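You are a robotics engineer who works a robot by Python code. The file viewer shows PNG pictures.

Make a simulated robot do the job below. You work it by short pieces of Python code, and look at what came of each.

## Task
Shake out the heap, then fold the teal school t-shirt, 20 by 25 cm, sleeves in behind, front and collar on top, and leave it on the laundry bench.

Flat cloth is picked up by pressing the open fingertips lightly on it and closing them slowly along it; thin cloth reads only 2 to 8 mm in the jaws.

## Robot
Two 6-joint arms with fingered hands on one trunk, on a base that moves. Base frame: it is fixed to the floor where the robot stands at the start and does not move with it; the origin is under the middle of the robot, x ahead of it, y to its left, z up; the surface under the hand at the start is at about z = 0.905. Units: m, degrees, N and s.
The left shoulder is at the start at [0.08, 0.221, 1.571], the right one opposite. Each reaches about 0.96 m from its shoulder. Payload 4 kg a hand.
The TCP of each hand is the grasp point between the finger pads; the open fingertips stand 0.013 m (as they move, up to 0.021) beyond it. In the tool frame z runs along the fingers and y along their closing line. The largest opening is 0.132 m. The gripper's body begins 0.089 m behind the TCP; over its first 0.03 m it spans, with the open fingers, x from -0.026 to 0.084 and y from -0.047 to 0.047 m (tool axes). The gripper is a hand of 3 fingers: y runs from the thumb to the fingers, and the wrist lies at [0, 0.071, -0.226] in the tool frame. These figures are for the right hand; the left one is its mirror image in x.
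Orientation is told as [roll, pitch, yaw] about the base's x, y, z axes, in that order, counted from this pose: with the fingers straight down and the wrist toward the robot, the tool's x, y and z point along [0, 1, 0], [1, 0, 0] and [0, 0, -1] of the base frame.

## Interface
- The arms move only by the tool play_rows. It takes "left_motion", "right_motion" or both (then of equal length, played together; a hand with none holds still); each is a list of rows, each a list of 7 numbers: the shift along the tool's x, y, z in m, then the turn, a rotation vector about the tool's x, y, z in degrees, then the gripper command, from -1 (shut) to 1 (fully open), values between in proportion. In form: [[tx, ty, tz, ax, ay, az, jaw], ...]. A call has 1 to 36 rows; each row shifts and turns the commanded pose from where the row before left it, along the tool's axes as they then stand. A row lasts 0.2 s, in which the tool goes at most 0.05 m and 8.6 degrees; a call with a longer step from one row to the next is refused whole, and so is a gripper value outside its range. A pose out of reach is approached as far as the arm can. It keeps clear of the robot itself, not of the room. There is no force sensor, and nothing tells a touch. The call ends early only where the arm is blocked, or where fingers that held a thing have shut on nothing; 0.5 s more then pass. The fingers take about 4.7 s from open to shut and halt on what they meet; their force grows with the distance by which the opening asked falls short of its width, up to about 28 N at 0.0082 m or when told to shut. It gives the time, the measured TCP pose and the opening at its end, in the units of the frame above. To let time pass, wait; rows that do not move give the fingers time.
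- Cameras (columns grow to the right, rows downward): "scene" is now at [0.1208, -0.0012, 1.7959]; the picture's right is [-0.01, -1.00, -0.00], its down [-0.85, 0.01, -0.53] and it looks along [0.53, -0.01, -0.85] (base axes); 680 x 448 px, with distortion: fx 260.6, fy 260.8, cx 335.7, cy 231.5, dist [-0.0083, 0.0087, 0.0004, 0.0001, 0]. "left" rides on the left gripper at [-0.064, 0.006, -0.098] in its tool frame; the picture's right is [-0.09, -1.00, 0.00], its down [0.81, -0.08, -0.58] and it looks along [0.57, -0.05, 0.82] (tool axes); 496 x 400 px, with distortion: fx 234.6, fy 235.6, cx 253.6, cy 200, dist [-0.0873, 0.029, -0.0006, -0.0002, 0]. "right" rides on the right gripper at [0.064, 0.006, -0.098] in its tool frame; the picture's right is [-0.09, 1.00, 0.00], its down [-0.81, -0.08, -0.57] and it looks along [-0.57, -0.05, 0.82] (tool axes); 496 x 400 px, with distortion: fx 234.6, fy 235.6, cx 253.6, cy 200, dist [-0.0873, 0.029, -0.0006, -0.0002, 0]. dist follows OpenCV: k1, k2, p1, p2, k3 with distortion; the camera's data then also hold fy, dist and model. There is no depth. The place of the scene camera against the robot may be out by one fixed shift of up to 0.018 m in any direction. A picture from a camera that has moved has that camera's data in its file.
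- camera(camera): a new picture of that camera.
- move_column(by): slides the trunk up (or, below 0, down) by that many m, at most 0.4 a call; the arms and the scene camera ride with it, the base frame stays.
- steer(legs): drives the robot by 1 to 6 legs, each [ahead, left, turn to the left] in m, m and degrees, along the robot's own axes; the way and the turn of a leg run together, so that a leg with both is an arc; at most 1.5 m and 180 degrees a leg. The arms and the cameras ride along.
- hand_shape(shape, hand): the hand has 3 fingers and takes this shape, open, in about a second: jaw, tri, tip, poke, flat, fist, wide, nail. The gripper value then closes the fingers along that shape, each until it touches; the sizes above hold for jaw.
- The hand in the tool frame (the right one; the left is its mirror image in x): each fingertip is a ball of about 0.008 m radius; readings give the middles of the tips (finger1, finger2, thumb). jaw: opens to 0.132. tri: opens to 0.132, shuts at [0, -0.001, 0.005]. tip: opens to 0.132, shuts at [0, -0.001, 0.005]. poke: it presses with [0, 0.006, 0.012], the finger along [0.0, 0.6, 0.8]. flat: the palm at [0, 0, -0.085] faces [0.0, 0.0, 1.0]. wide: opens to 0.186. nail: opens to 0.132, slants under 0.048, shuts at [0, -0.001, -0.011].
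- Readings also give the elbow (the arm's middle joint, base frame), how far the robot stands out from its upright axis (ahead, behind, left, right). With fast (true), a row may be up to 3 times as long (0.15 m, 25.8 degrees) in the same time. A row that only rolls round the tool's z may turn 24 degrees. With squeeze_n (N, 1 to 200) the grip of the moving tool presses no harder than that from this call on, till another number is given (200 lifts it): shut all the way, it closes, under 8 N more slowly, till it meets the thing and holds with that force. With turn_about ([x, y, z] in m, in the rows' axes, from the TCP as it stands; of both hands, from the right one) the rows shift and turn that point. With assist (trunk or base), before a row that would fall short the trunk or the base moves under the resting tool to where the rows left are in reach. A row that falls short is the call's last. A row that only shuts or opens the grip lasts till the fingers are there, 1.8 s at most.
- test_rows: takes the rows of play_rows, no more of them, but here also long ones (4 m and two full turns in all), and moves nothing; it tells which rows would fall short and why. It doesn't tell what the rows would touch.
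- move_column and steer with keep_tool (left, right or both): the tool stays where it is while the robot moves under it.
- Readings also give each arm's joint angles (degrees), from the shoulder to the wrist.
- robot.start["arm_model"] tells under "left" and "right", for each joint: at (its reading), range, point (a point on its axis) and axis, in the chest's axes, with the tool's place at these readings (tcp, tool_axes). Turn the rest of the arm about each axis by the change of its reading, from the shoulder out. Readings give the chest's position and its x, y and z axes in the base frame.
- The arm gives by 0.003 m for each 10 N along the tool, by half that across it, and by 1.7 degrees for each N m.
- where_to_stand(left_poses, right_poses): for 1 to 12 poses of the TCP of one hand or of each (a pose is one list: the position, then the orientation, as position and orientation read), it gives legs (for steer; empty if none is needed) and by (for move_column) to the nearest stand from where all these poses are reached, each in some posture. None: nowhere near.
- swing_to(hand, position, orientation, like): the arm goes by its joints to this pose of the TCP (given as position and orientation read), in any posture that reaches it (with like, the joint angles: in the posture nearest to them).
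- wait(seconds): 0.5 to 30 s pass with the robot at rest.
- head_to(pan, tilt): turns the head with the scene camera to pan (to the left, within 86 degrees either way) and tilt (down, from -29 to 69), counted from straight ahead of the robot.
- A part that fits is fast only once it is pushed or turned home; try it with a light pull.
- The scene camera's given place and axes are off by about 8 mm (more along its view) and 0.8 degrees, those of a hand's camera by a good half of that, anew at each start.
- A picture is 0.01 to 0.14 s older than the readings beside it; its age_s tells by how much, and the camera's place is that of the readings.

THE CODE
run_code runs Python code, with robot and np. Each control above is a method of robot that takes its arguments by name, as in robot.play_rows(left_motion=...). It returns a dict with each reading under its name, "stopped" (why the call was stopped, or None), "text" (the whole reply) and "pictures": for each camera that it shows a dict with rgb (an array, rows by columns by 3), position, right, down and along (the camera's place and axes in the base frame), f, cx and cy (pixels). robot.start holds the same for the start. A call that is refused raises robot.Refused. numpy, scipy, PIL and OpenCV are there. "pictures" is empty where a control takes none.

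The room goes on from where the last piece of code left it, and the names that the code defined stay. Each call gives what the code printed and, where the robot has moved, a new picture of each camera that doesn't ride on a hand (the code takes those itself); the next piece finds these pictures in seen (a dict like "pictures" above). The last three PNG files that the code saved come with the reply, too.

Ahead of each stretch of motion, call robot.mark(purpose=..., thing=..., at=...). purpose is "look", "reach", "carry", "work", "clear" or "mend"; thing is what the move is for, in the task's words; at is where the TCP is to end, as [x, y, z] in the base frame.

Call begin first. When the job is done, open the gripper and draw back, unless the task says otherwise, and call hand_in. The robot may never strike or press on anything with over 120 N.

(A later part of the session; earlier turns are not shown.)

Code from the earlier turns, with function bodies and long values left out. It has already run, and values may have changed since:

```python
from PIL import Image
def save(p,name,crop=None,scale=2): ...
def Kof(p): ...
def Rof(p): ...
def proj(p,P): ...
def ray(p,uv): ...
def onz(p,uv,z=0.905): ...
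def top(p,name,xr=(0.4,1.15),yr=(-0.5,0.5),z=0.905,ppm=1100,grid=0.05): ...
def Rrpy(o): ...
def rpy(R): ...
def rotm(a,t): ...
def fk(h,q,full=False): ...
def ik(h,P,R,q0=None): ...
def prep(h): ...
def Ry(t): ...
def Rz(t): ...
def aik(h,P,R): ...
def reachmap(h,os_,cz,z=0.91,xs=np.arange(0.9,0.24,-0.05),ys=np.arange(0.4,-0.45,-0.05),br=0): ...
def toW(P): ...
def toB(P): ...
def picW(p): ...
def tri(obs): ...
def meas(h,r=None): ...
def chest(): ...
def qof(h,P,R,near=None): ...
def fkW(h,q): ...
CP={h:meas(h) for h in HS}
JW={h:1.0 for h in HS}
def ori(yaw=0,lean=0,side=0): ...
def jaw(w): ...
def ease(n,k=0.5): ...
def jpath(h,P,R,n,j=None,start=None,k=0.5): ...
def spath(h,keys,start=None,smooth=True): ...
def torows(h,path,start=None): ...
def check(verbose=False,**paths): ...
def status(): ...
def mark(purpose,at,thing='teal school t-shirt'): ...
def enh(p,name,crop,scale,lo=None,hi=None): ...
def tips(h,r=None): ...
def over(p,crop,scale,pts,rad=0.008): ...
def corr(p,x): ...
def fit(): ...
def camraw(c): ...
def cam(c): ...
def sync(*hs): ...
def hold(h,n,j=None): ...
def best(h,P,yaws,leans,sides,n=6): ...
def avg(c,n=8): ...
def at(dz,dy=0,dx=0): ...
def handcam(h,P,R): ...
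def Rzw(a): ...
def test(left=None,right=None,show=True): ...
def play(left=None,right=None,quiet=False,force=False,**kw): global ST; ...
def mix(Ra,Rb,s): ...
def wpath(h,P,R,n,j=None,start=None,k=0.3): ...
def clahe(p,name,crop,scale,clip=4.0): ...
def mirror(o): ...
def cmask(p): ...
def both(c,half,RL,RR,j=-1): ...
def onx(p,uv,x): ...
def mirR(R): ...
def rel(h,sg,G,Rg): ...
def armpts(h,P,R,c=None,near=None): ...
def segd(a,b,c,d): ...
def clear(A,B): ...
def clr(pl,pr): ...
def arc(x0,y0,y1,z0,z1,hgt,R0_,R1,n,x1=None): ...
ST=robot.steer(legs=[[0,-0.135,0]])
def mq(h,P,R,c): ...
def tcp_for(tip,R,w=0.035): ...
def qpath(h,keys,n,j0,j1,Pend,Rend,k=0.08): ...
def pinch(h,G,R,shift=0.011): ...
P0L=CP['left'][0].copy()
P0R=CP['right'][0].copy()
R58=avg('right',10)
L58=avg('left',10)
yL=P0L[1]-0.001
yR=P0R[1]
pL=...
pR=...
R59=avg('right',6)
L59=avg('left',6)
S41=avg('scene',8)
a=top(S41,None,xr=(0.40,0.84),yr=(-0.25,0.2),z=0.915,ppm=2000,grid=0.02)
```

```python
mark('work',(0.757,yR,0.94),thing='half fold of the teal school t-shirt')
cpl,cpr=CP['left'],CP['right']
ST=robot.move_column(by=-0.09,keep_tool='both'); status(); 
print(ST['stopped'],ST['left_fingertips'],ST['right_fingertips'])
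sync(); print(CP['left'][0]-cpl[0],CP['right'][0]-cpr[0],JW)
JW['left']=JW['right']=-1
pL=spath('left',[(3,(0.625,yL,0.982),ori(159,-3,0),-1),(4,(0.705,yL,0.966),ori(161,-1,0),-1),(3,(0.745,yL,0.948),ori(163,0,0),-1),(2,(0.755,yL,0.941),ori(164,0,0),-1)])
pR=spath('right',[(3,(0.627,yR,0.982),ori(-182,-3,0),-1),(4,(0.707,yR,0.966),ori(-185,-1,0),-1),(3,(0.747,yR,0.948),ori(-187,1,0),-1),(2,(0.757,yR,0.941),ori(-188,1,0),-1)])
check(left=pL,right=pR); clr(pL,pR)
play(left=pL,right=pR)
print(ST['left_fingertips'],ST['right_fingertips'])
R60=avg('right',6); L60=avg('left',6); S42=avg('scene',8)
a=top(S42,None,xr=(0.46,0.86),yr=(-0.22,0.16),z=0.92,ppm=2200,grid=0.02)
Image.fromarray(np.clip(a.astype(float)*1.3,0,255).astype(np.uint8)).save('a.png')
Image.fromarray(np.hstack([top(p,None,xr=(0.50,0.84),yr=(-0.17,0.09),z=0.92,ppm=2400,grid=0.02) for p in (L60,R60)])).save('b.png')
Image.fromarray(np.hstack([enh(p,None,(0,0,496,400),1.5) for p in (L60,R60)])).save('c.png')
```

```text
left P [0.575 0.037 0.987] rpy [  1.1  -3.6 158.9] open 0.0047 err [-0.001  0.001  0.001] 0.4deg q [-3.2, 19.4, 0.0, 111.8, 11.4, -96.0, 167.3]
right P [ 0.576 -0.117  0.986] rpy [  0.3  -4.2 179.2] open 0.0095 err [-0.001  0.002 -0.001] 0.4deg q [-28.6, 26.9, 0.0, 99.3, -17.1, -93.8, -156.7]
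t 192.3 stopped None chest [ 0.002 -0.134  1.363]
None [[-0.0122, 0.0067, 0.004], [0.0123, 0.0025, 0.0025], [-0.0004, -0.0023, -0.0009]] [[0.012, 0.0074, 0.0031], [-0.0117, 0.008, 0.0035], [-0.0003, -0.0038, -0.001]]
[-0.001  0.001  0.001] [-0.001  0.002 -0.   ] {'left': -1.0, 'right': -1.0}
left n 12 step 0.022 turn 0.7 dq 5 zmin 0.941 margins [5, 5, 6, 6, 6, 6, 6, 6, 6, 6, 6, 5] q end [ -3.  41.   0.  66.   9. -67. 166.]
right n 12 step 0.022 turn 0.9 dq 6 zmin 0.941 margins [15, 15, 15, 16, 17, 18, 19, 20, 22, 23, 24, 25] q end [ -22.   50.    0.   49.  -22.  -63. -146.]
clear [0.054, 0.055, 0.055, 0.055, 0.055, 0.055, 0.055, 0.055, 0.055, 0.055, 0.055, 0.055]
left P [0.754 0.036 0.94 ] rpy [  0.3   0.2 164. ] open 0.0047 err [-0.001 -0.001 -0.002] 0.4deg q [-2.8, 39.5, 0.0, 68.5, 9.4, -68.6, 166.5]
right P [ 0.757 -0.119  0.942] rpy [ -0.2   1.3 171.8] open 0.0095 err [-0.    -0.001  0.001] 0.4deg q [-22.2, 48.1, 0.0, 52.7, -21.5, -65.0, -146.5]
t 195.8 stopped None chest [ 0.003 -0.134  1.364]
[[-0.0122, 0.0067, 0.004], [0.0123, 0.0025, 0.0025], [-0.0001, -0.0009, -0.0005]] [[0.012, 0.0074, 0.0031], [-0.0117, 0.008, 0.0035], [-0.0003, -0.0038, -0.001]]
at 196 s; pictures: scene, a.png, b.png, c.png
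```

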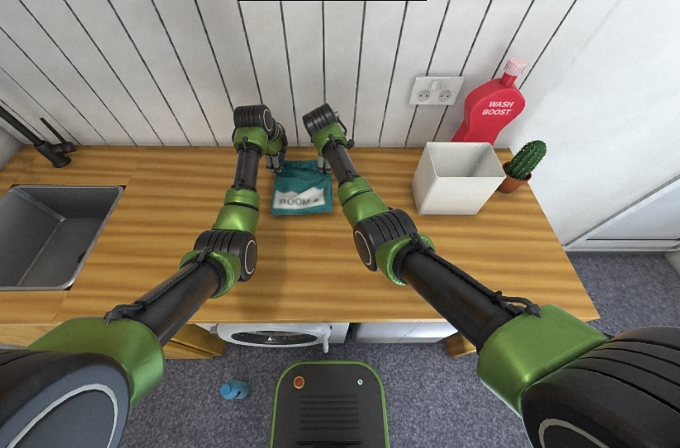

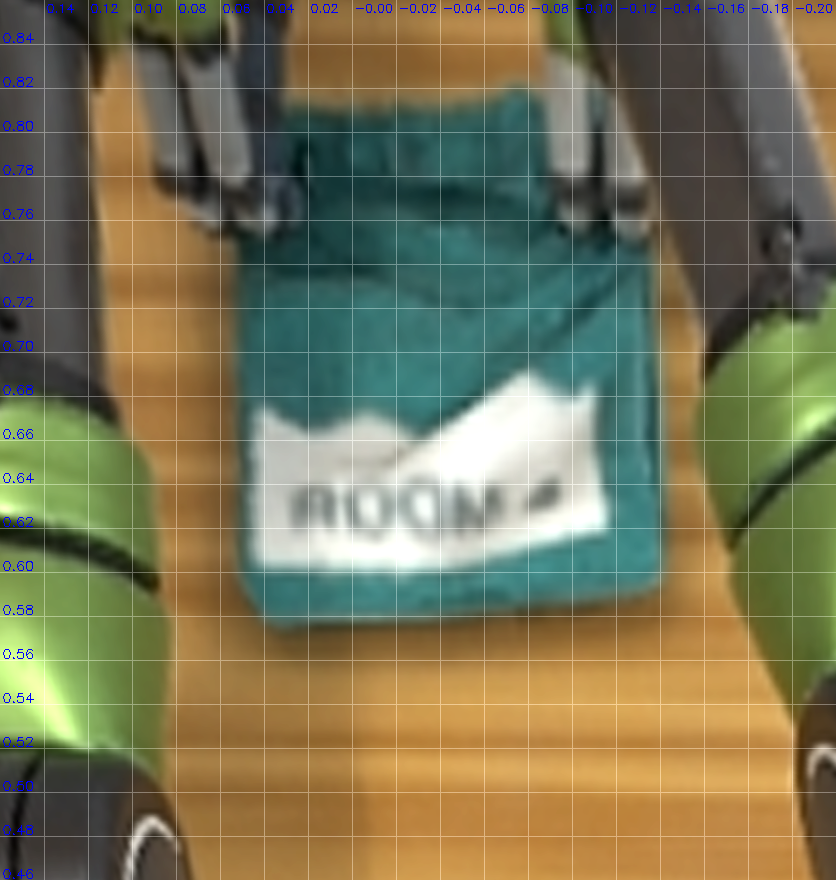

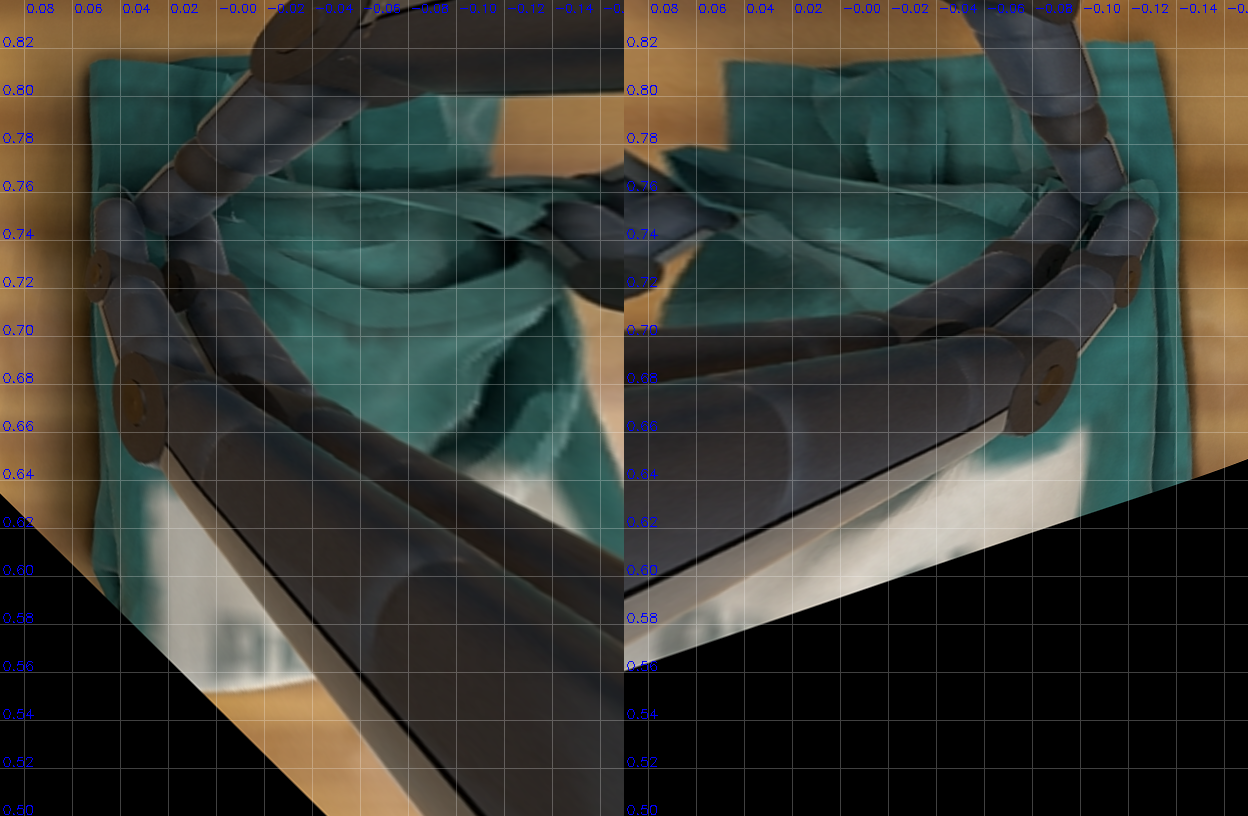

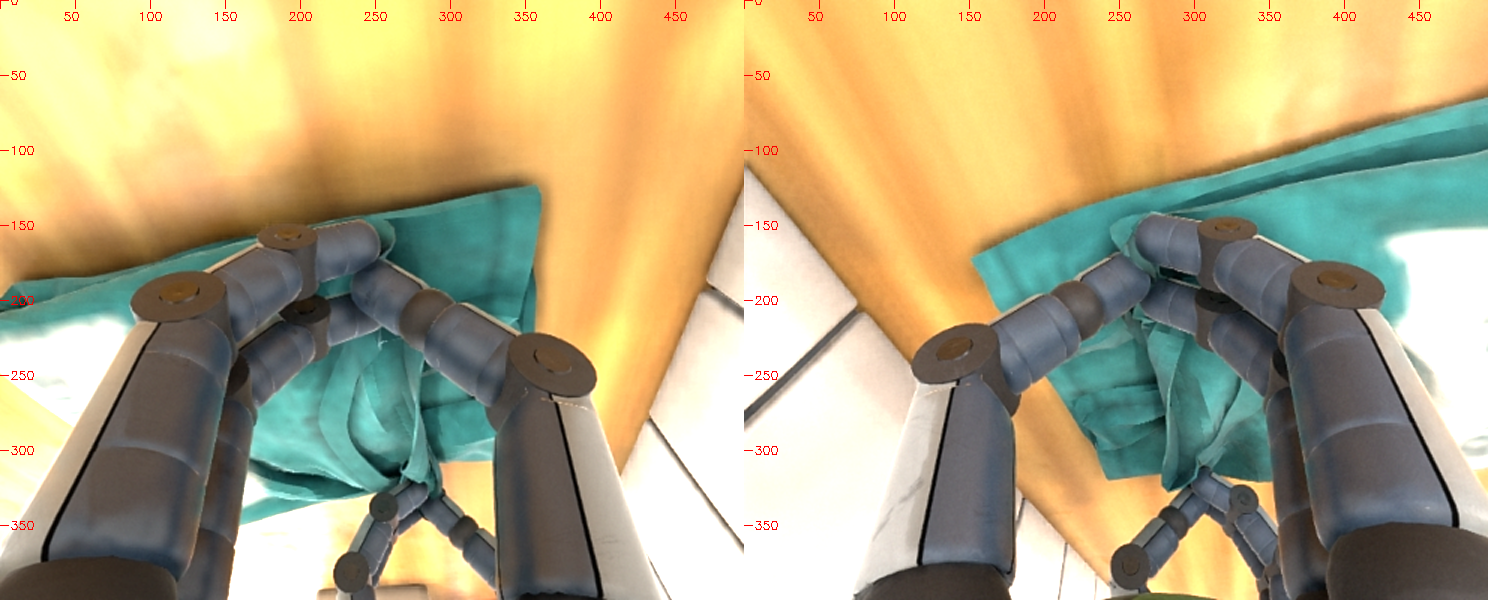

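```python
pL=spath('left',[(4,(0.738,yL,0.978),ori(162,4,0),-1)])
pR=spath('right',[(4,(0.740,yR,0.978),ori(-186,4,0),-1)])
check(left=pL,right=pR)
mark('mend',(0.67,yR,1.11),thing='half fold of the teal school t-shirt')
play(left=pL,right=pR)
print(ST['left_fingertips'],ST['right_fingertips'])
R61=avg('right',8); L61=avg('left',8); S43=avg('scene',8)
a=top(S43,None,xr=(0.50,0.88),yr=(-0.22,0.16),z=0.92,ppm=2200,grid=0.02)
Image.fromarray(np.clip(a.astype(float)*1.3,0,255).astype(np.uint8)).save('a.png')
Image.fromarray(np.hstack([enh(R61,None,(205,240,305,370),6),enh(L61,None,(215,110,325,240),6)])).save('b.png')
Image.fromarray(np.hstack([enh(p,None,(0,0,496,400),1.5) for p in (L61,R61)])).save('c.png')
```

```text
left n 4 step 0.010 turn 1.1 dq 3 zmin 0.950 margins [5, 6, 6, 6] q end [ -3.  37.   0.  79.  10. -72. 165.]
right n 4 step 0.010 turn 0.9 dq 4 zmin 0.950 margins [24, 23, 22, 21] q end [ -23.   45.    0.   64.  -21.  -69. -151.]
left P [0.737 0.037 0.977] rpy [ -0.9   3.7 162.2] open 0.0047 err [-0.001  0.    -0.002] 0.4deg q [-2.7, 35.9, 0.0, 80.4, 10.1, -73.6, 165.4]
right P [ 0.74  -0.12   0.979] rpy [ -0.7   4.3 173.8] open 0.0095 err [-0.    -0.001  0.001] 0.5deg q [-23.0, 43.5, 0.0, 66.9, -20.8, -70.7, -150.7]
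t 197.2 stopped None chest [ 0.003 -0.134  1.364]
[[-0.0122, 0.0067, 0.004], [0.0123, 0.0025, 0.0025], [-0.0001, -0.0009, -0.0005]] [[0.012, 0.0074, 0.0031], [-0.0117, 0.008, 0.0035], [-0.0003, -0.0038, -0.001]]
at 197 s; pictures: scene, a.png, b.png, c.png
```

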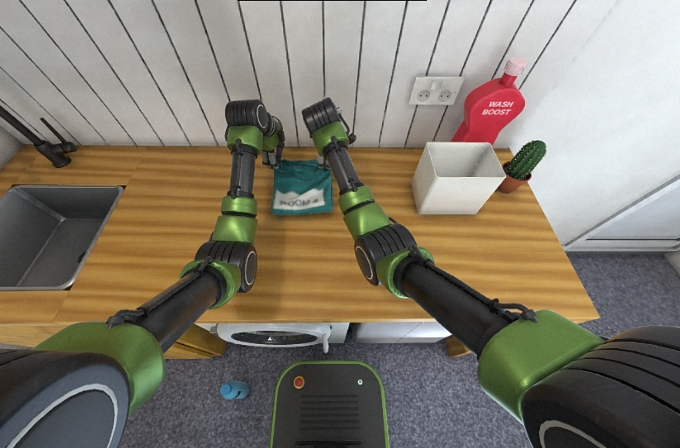

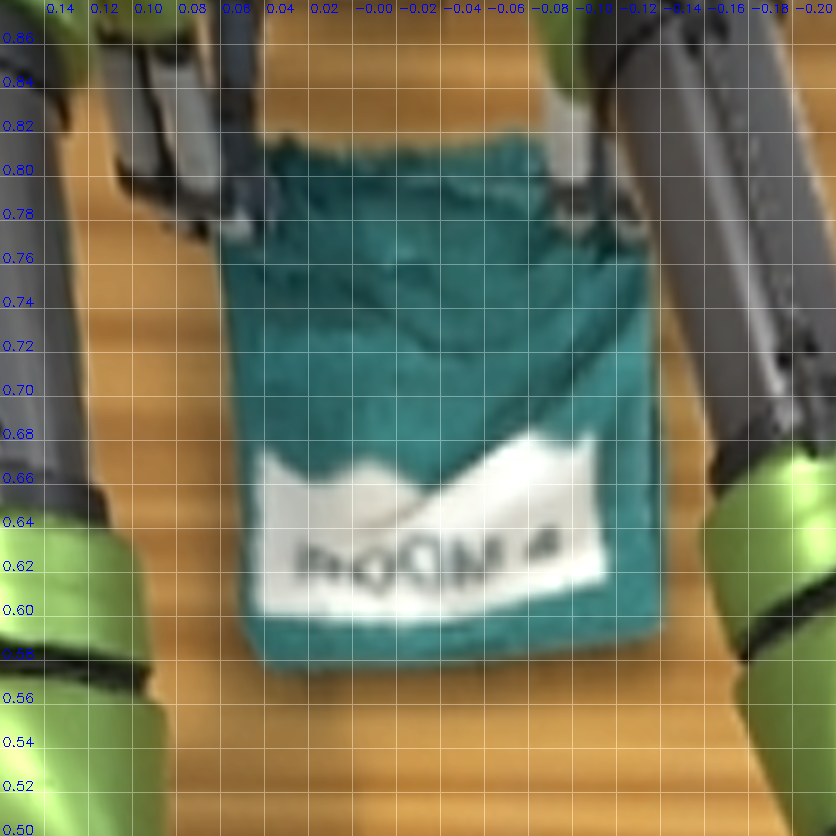

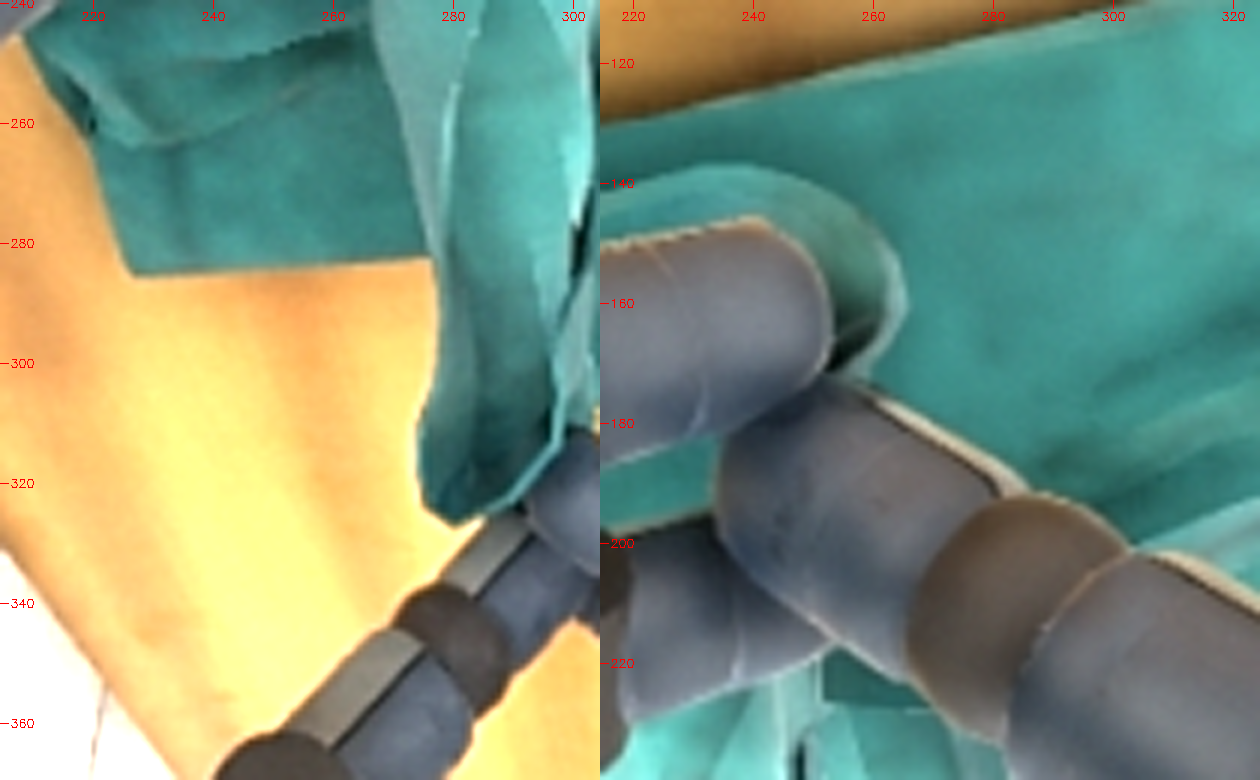

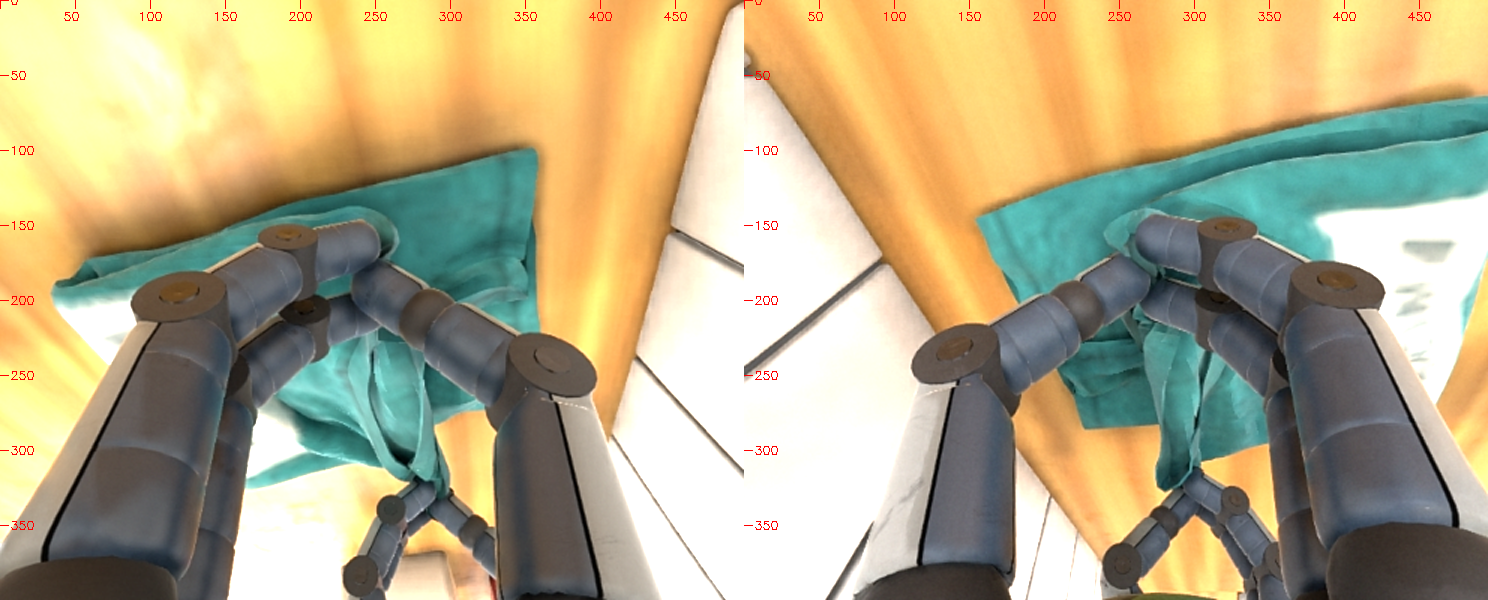

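```python
yL2=yL+0.009
pL=spath('left',[(4,(0.692,yL+0.003,1.035),ori(159,8,0),-1),(4,(0.662,yL+0.007,1.090),ori(157,12,0),-1),(3,(0.662,yL2,1.115),ori(156,14,0),-1)])
pR=spath('right',[(4,(0.694,yR,1.035),ori(-185,8,0),-1),(4,(0.664,yR,1.090),ori(-184,12,0),-1),(3,(0.664,yR,1.115),ori(-184,14,0),-1)])
check(left=pL,right=pR); clr(pL,pR)
play(left=pL,right=pR)
print(ST['left_fingertips'],ST['right_fingertips'])
R62=avg('right',8); L62=avg('left',8); S44=avg('scene',8)
enh(S44,'a.png',(230,90,390,240),6)
enh(L62,'b.png',(0,0,496,400),2); enh(R62,'c.png',(0,0,496,400),2)
```

```text
left n 11 step 0.019 turn 1.2 dq 5 zmin 0.992 margins [7, 7, 7, 8, 8, 8, 8, 8, 9, 9, 9] q end [ -2.  32.   0. 111.  14. -91. 162.]
right n 11 step 0.019 turn 1.0 dq 5 zmin 0.992 margins [20, 19, 18, 17, 16, 16, 15, 14, 14, 13, 13] q end [ -27.   38.    0.   99.  -25.  -87. -158.]
clear [0.056, 0.056, 0.057, 0.058, 0.059, 0.06, 0.061, 0.062, 0.063, 0.063, 0.064]
left P [0.662 0.046 1.113] rpy [ -5.6  12.5 155.6] open 0.0047 err [-0.     0.    -0.002] 0.4deg q [-1.5, 32.0, 0.0, 111.8, 13.9, -92.1, 162.7]
right P [ 0.663 -0.119  1.115] rpy [ -1.1  14.  175.8] open 0.0095 err [-0.001 -0.001  0.001] 0.1deg q [-27.7, 37.8, 0.0, 100.2, -24.7, -88.2, -158.5]
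t 200.0 stopped None chest [ 0.002 -0.134  1.364]
[[-0.0122, 0.0067, 0.004], [0.0123, 0.0025, 0.0025], [-0.0001, -0.0019, -0.0011]] [[0.012, 0.0074, 0.0031], [-0.0117, 0.008, 0.0035], [-0.0003, -0.0038, -0.001]]
at 200 s; pictures: scene, a.png, b.png, c.png
```

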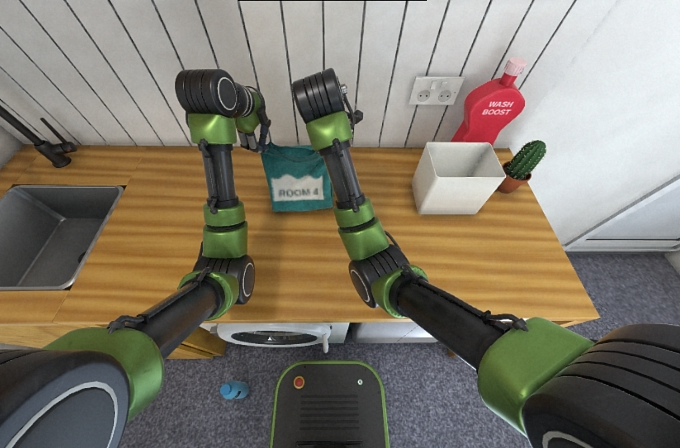

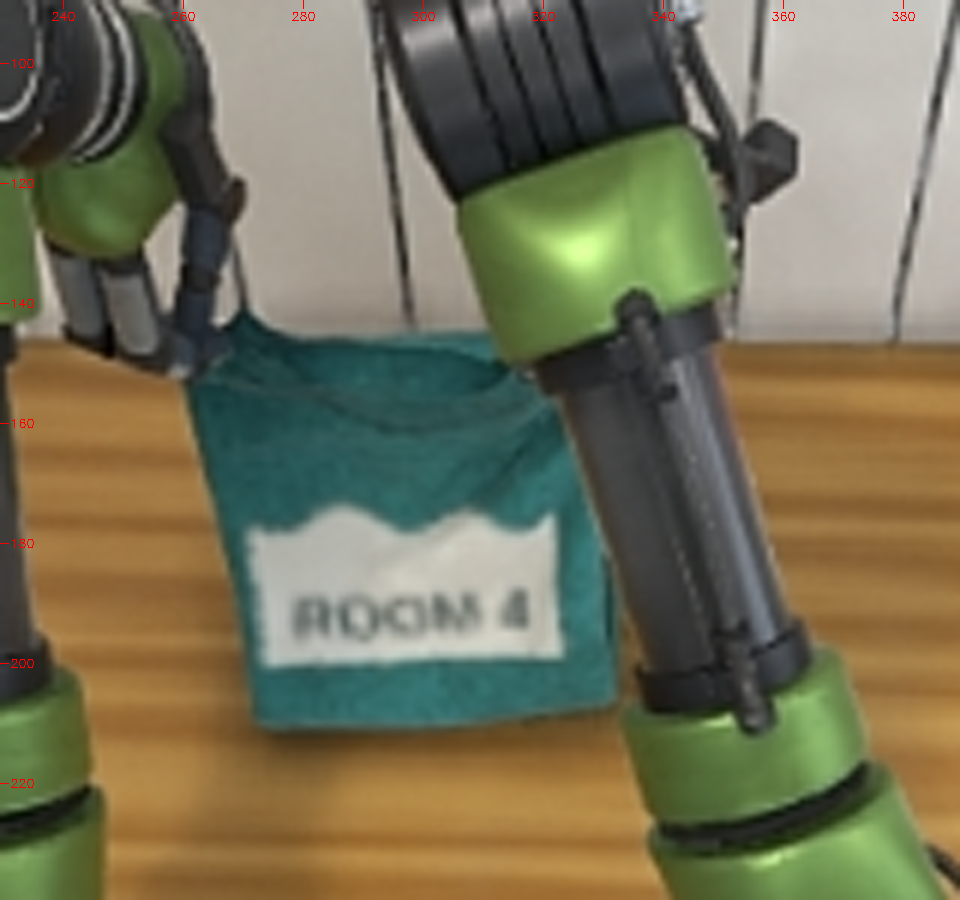

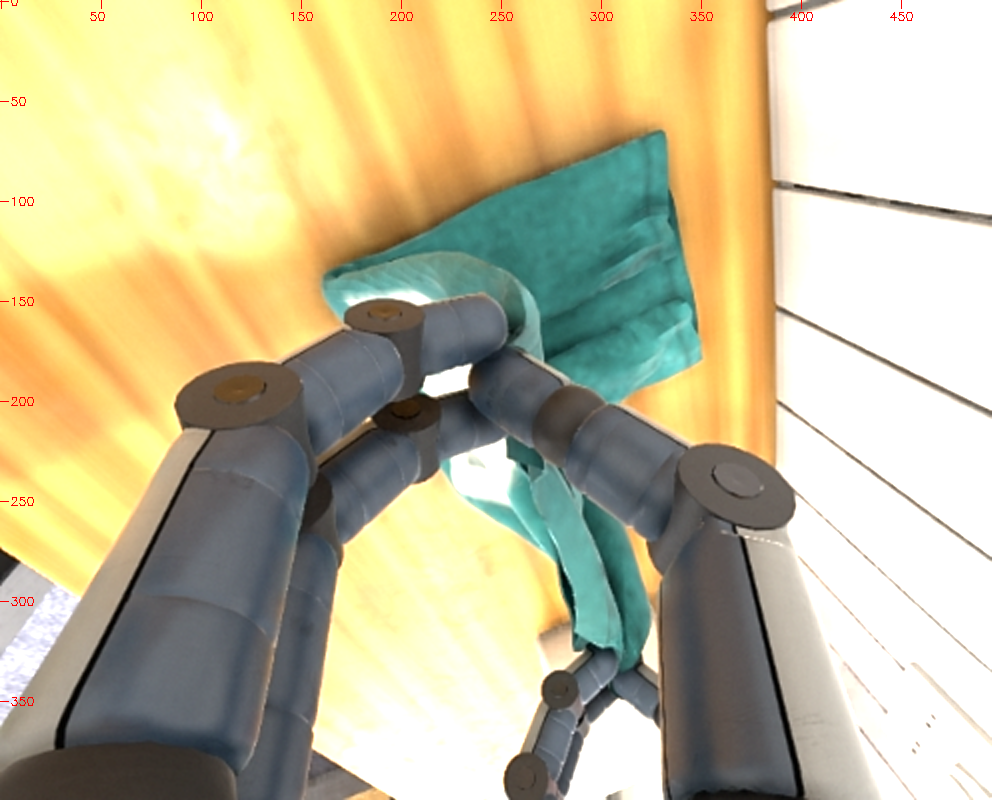

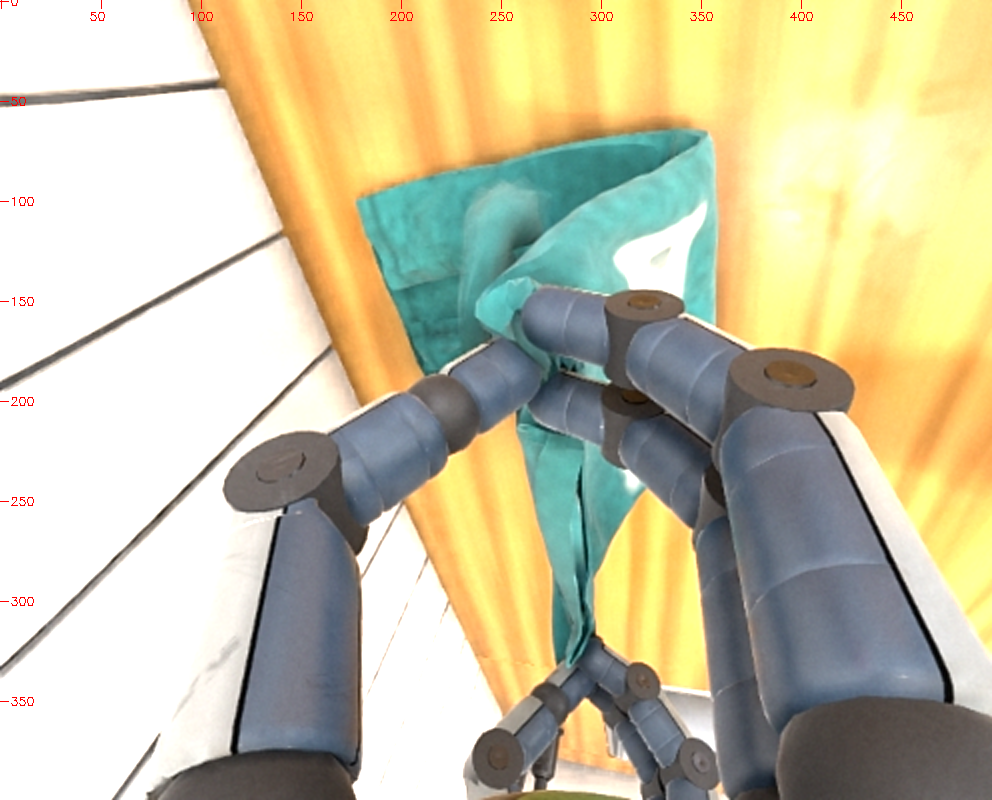

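```python
Image.fromarray(np.hstack([top(p,None,xr=(0.54,0.94),yr=(-0.18,0.10),z=0.912,ppm=2200,grid=0.02) for p in (L62,R62)])).save('a.png')
print('hem R',tri([(L62,(350,179)),(R62,(179,99.5))]))
print('hem L',onz(L62,[(331,65)],0.914),'fold L',onz(L62,[(162,137)],0.915),'fold R',onz(R62,[(354,65)],0.915))
print('wall',onz(L62,[(386,50),(388,200)],0.905),onz(R62,[(100,10),(160,160)],0.905))
print('fold scene',onz(S44,[(273,210.5),(300,210.5),(331,207)],0.915))
enh(R62,'b.png',(160,50,380,240),5)
```

```text
hem R (array([ 0.825, -0.128,  0.912]), [0.0011, 0.0011])
hem L [[0.818 0.048 0.914]] fold L [[0.591 0.044 0.915]] fold R [[ 0.602 -0.141  0.915]]
wall [[ 0.903  0.04   0.905]
 [ 0.904 -0.217  0.905]] [[ 0.899 -0.245  0.905]
 [ 0.902 -0.036  0.905]]
fold scene [[ 0.596  0.044  0.915]
 [ 0.596 -0.04   0.915]
 [ 0.611 -0.137  0.915]]
at 200 s; pictures: a.png, b.png
```

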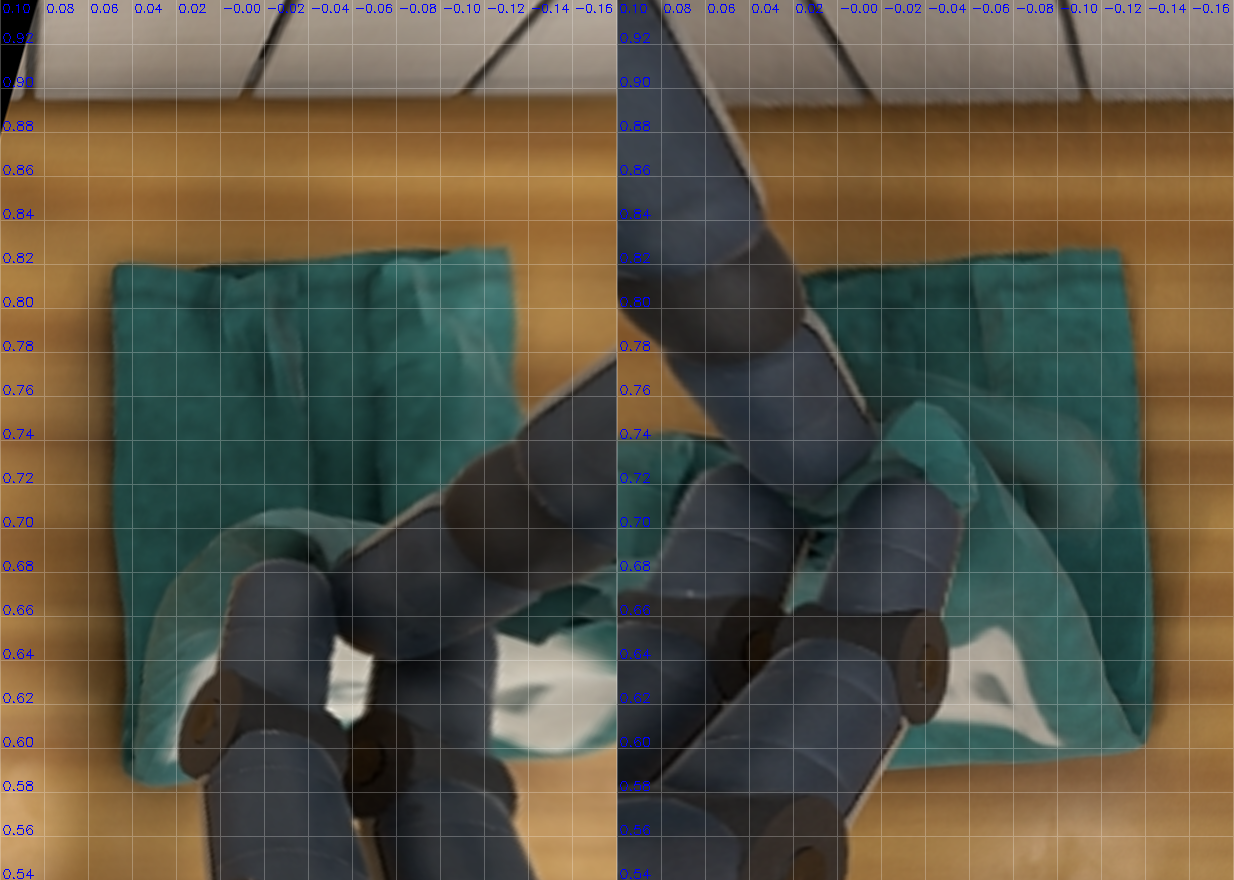

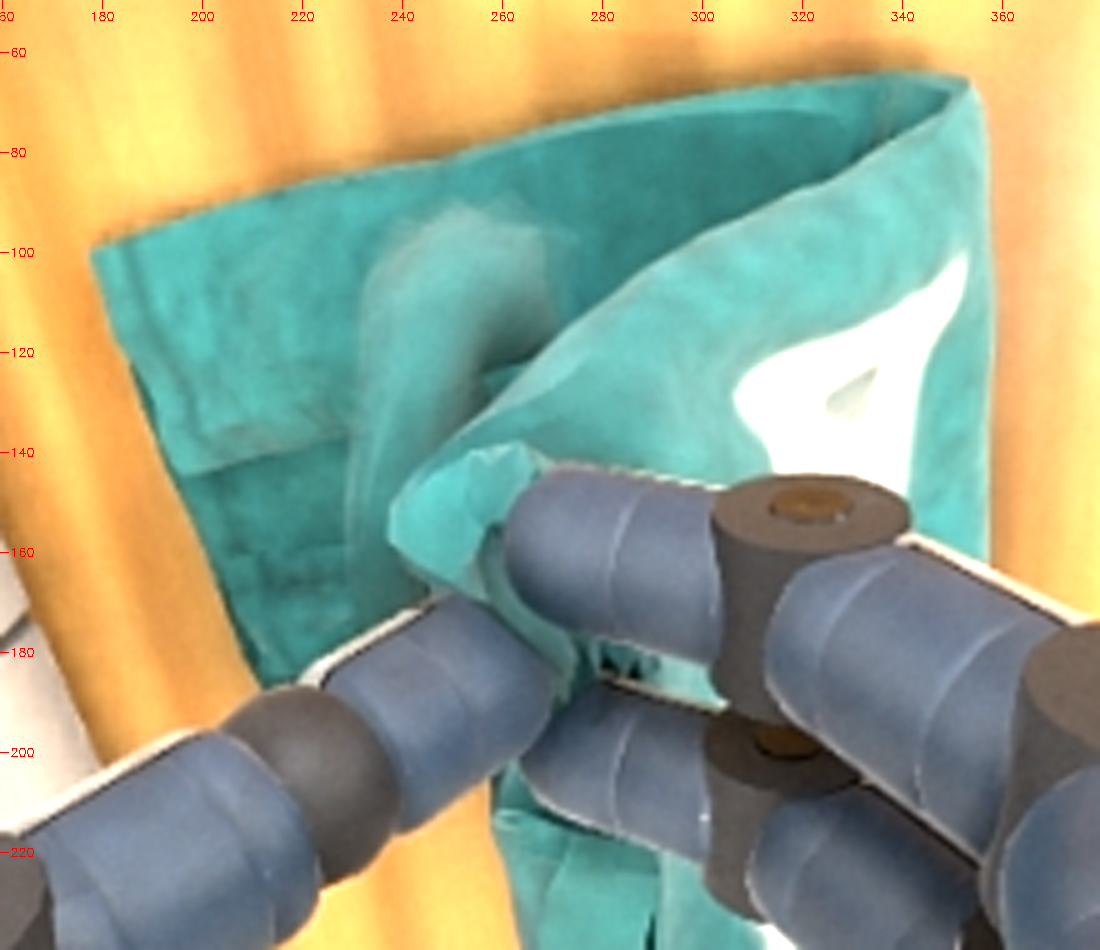

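```python
R63=cam('right'); L63=cam('left'); S45=avg('scene',4)
enh(R63,'a.png',(160,50,380,240),5); enh(L63,'b.png',(150,50,390,350),3.5)
R63b=cam('right'); print(np.abs(R63b['rgb'].astype(float)-R63['rgb']).mean())
enh(S45,'c.png',(230,90,390,240),6)
```

```text
3.1373924731182794
at 202 s; pictures: a.png, b.png, c.png
```

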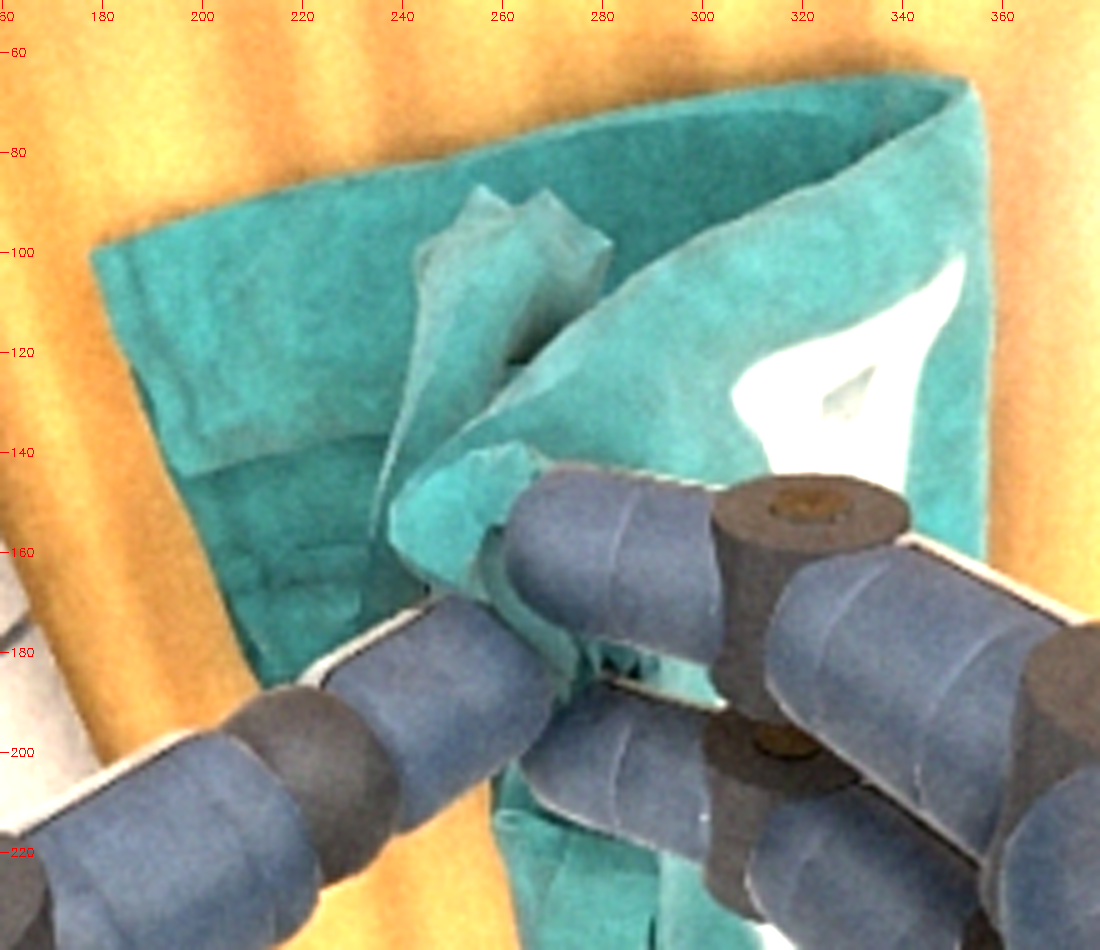

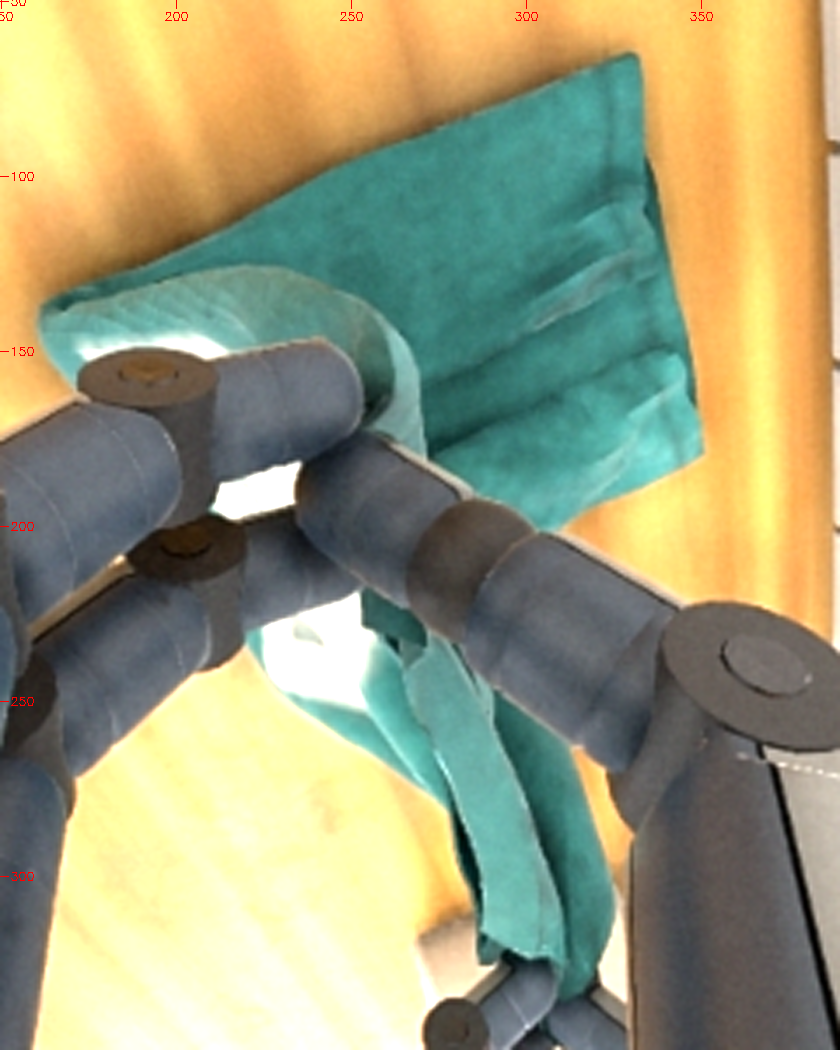

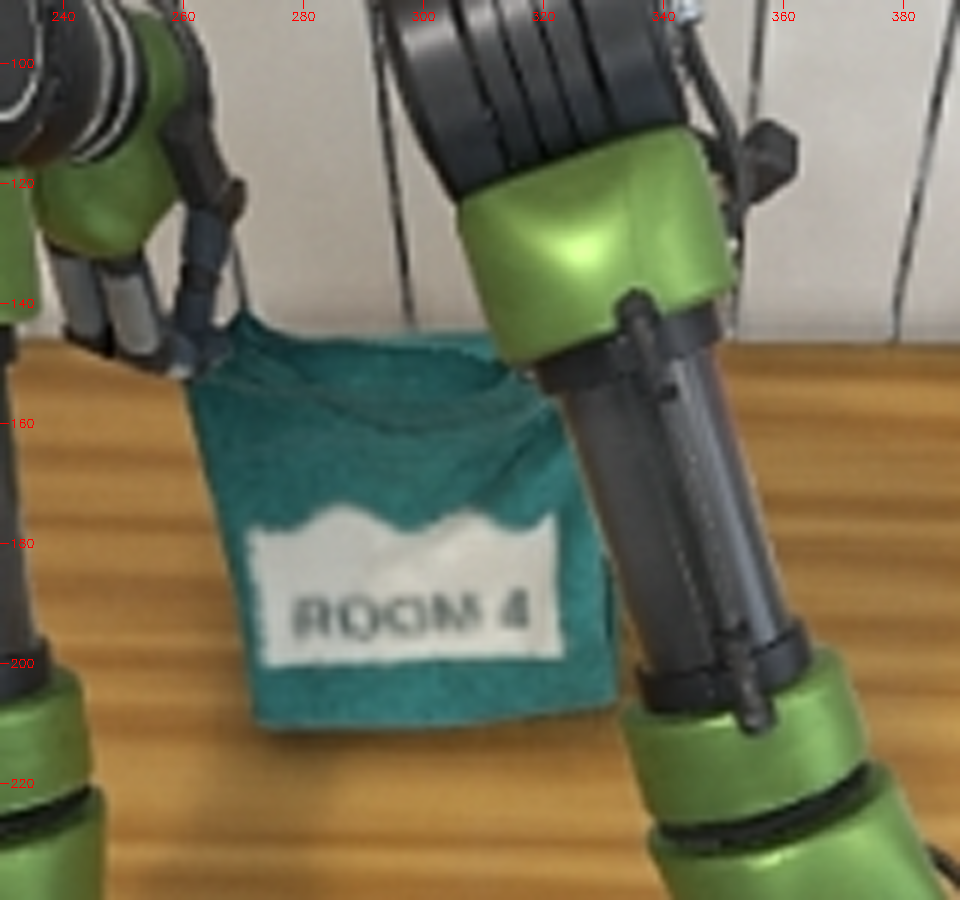

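```python
print('cuff at z .965',onz(R63,[(256,86),(269,87),(282,98),(243,100)],0.965))
print('thumb knuckle',tri([(L63,(368,240)),(R63,(248,376))]), meas('left')[0])
pL=spath('left',[(3,(0.690,yL2,1.110),ori(157,15,0),-1),(3,(0.727,yL2,1.085),ori(159,17,0),-1),(4,(0.768,yL2,1.036),ori(161,20,0),-1)])
pR=spath('right',[(3,(0.693,yR+0.018,1.110),ori(-184,15,0),-1),(3,(0.731,yR+0.027,1.085),ori(-185,17,0),-1),(4,(0.773,yR+0.024,1.036),ori(-186,20,0),-1)])
check(left=pL,right=pR); clr(pL,pR)
```

```text
cuff at z .965 [[ 0.699 -0.14   0.965]
 [ 0.686 -0.137  0.965]
 [ 0.674 -0.125  0.965]
 [ 0.715 -0.128  0.965]]
thumb knuckle (array([0.691, 0.035, 1.159]), [0.0033, 0.0033]) [0.662 0.046 1.113]
left n 10 step 0.017 turn 0.9 dq 4 zmin 1.036 margins [9, 9, 9, 9, 10, 10, 10, 10, 10, 11] q end [ -2.  34.   0.  88.  12. -64. 161.]
right n 10 step 0.017 turn 0.8 dq 4 zmin 1.036 margins [14, 15, 15, 17, 18, 20, 21, 22, 24, 26] q end [ -26.   44.    0.   70.  -30.  -61. -146.]
clear [0.057, 0.051, 0.046, 0.042, 0.038, 0.037, 0.037, 0.037, 0.038, 0.04]
at 202 s; pictures: none, as the robot has not moved
```

```python
mark('work',(0.835,yR,0.93),thing='half fold of the teal school t-shirt')
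play(left=pL,right=pR)
print(ST['left_fingertips'],ST['right_fingertips'])
R64=avg('right',4); L64=avg('left',4); S46=avg('scene',6)
enh(S46,'a.png',(230,100,390,240),6)
Image.fromarray(np.hstack([top(p,None,xr=(0.54,0.92),yr=(-0.18,0.10),z=0.915,ppm=2200,grid=0.02) for p in (L64,R64)])).save('b.png')
Image.fromarray(np.hstack([enh(p,None,(0,0,496,400),1.5) for p in (L64,R64)])).save('c.png')
```

```text
left P [0.768 0.046 1.034] rpy [ -6.5  18.7 159.8] open 0.0046 err [-0.     0.    -0.002] 0.3deg q [-1.8, 33.6, 0.0, 89.4, 11.9, -64.9, 161.1]
right P [ 0.772 -0.096  1.037] rpy [ -2.   20.1 173.7] open 0.0095 err [-0.001 -0.002  0.001] 0.3deg q [-26.0, 42.8, 0.0, 72.6, -29.9, -62.4, -146.6]
t 204.4 stopped None chest [ 0.003 -0.134  1.364]
[[-0.0122, 0.0067, 0.004], [0.0123, 0.0025, 0.0025], [-0.0001, -0.0019, -0.0011]] [[0.012, 0.0074, 0.0031], [-0.0117, 0.008, 0.0035], [-0.0001, -0.0051, -0.0012]]
at 204 s; pictures: scene, a.png, b.png, c.png
```

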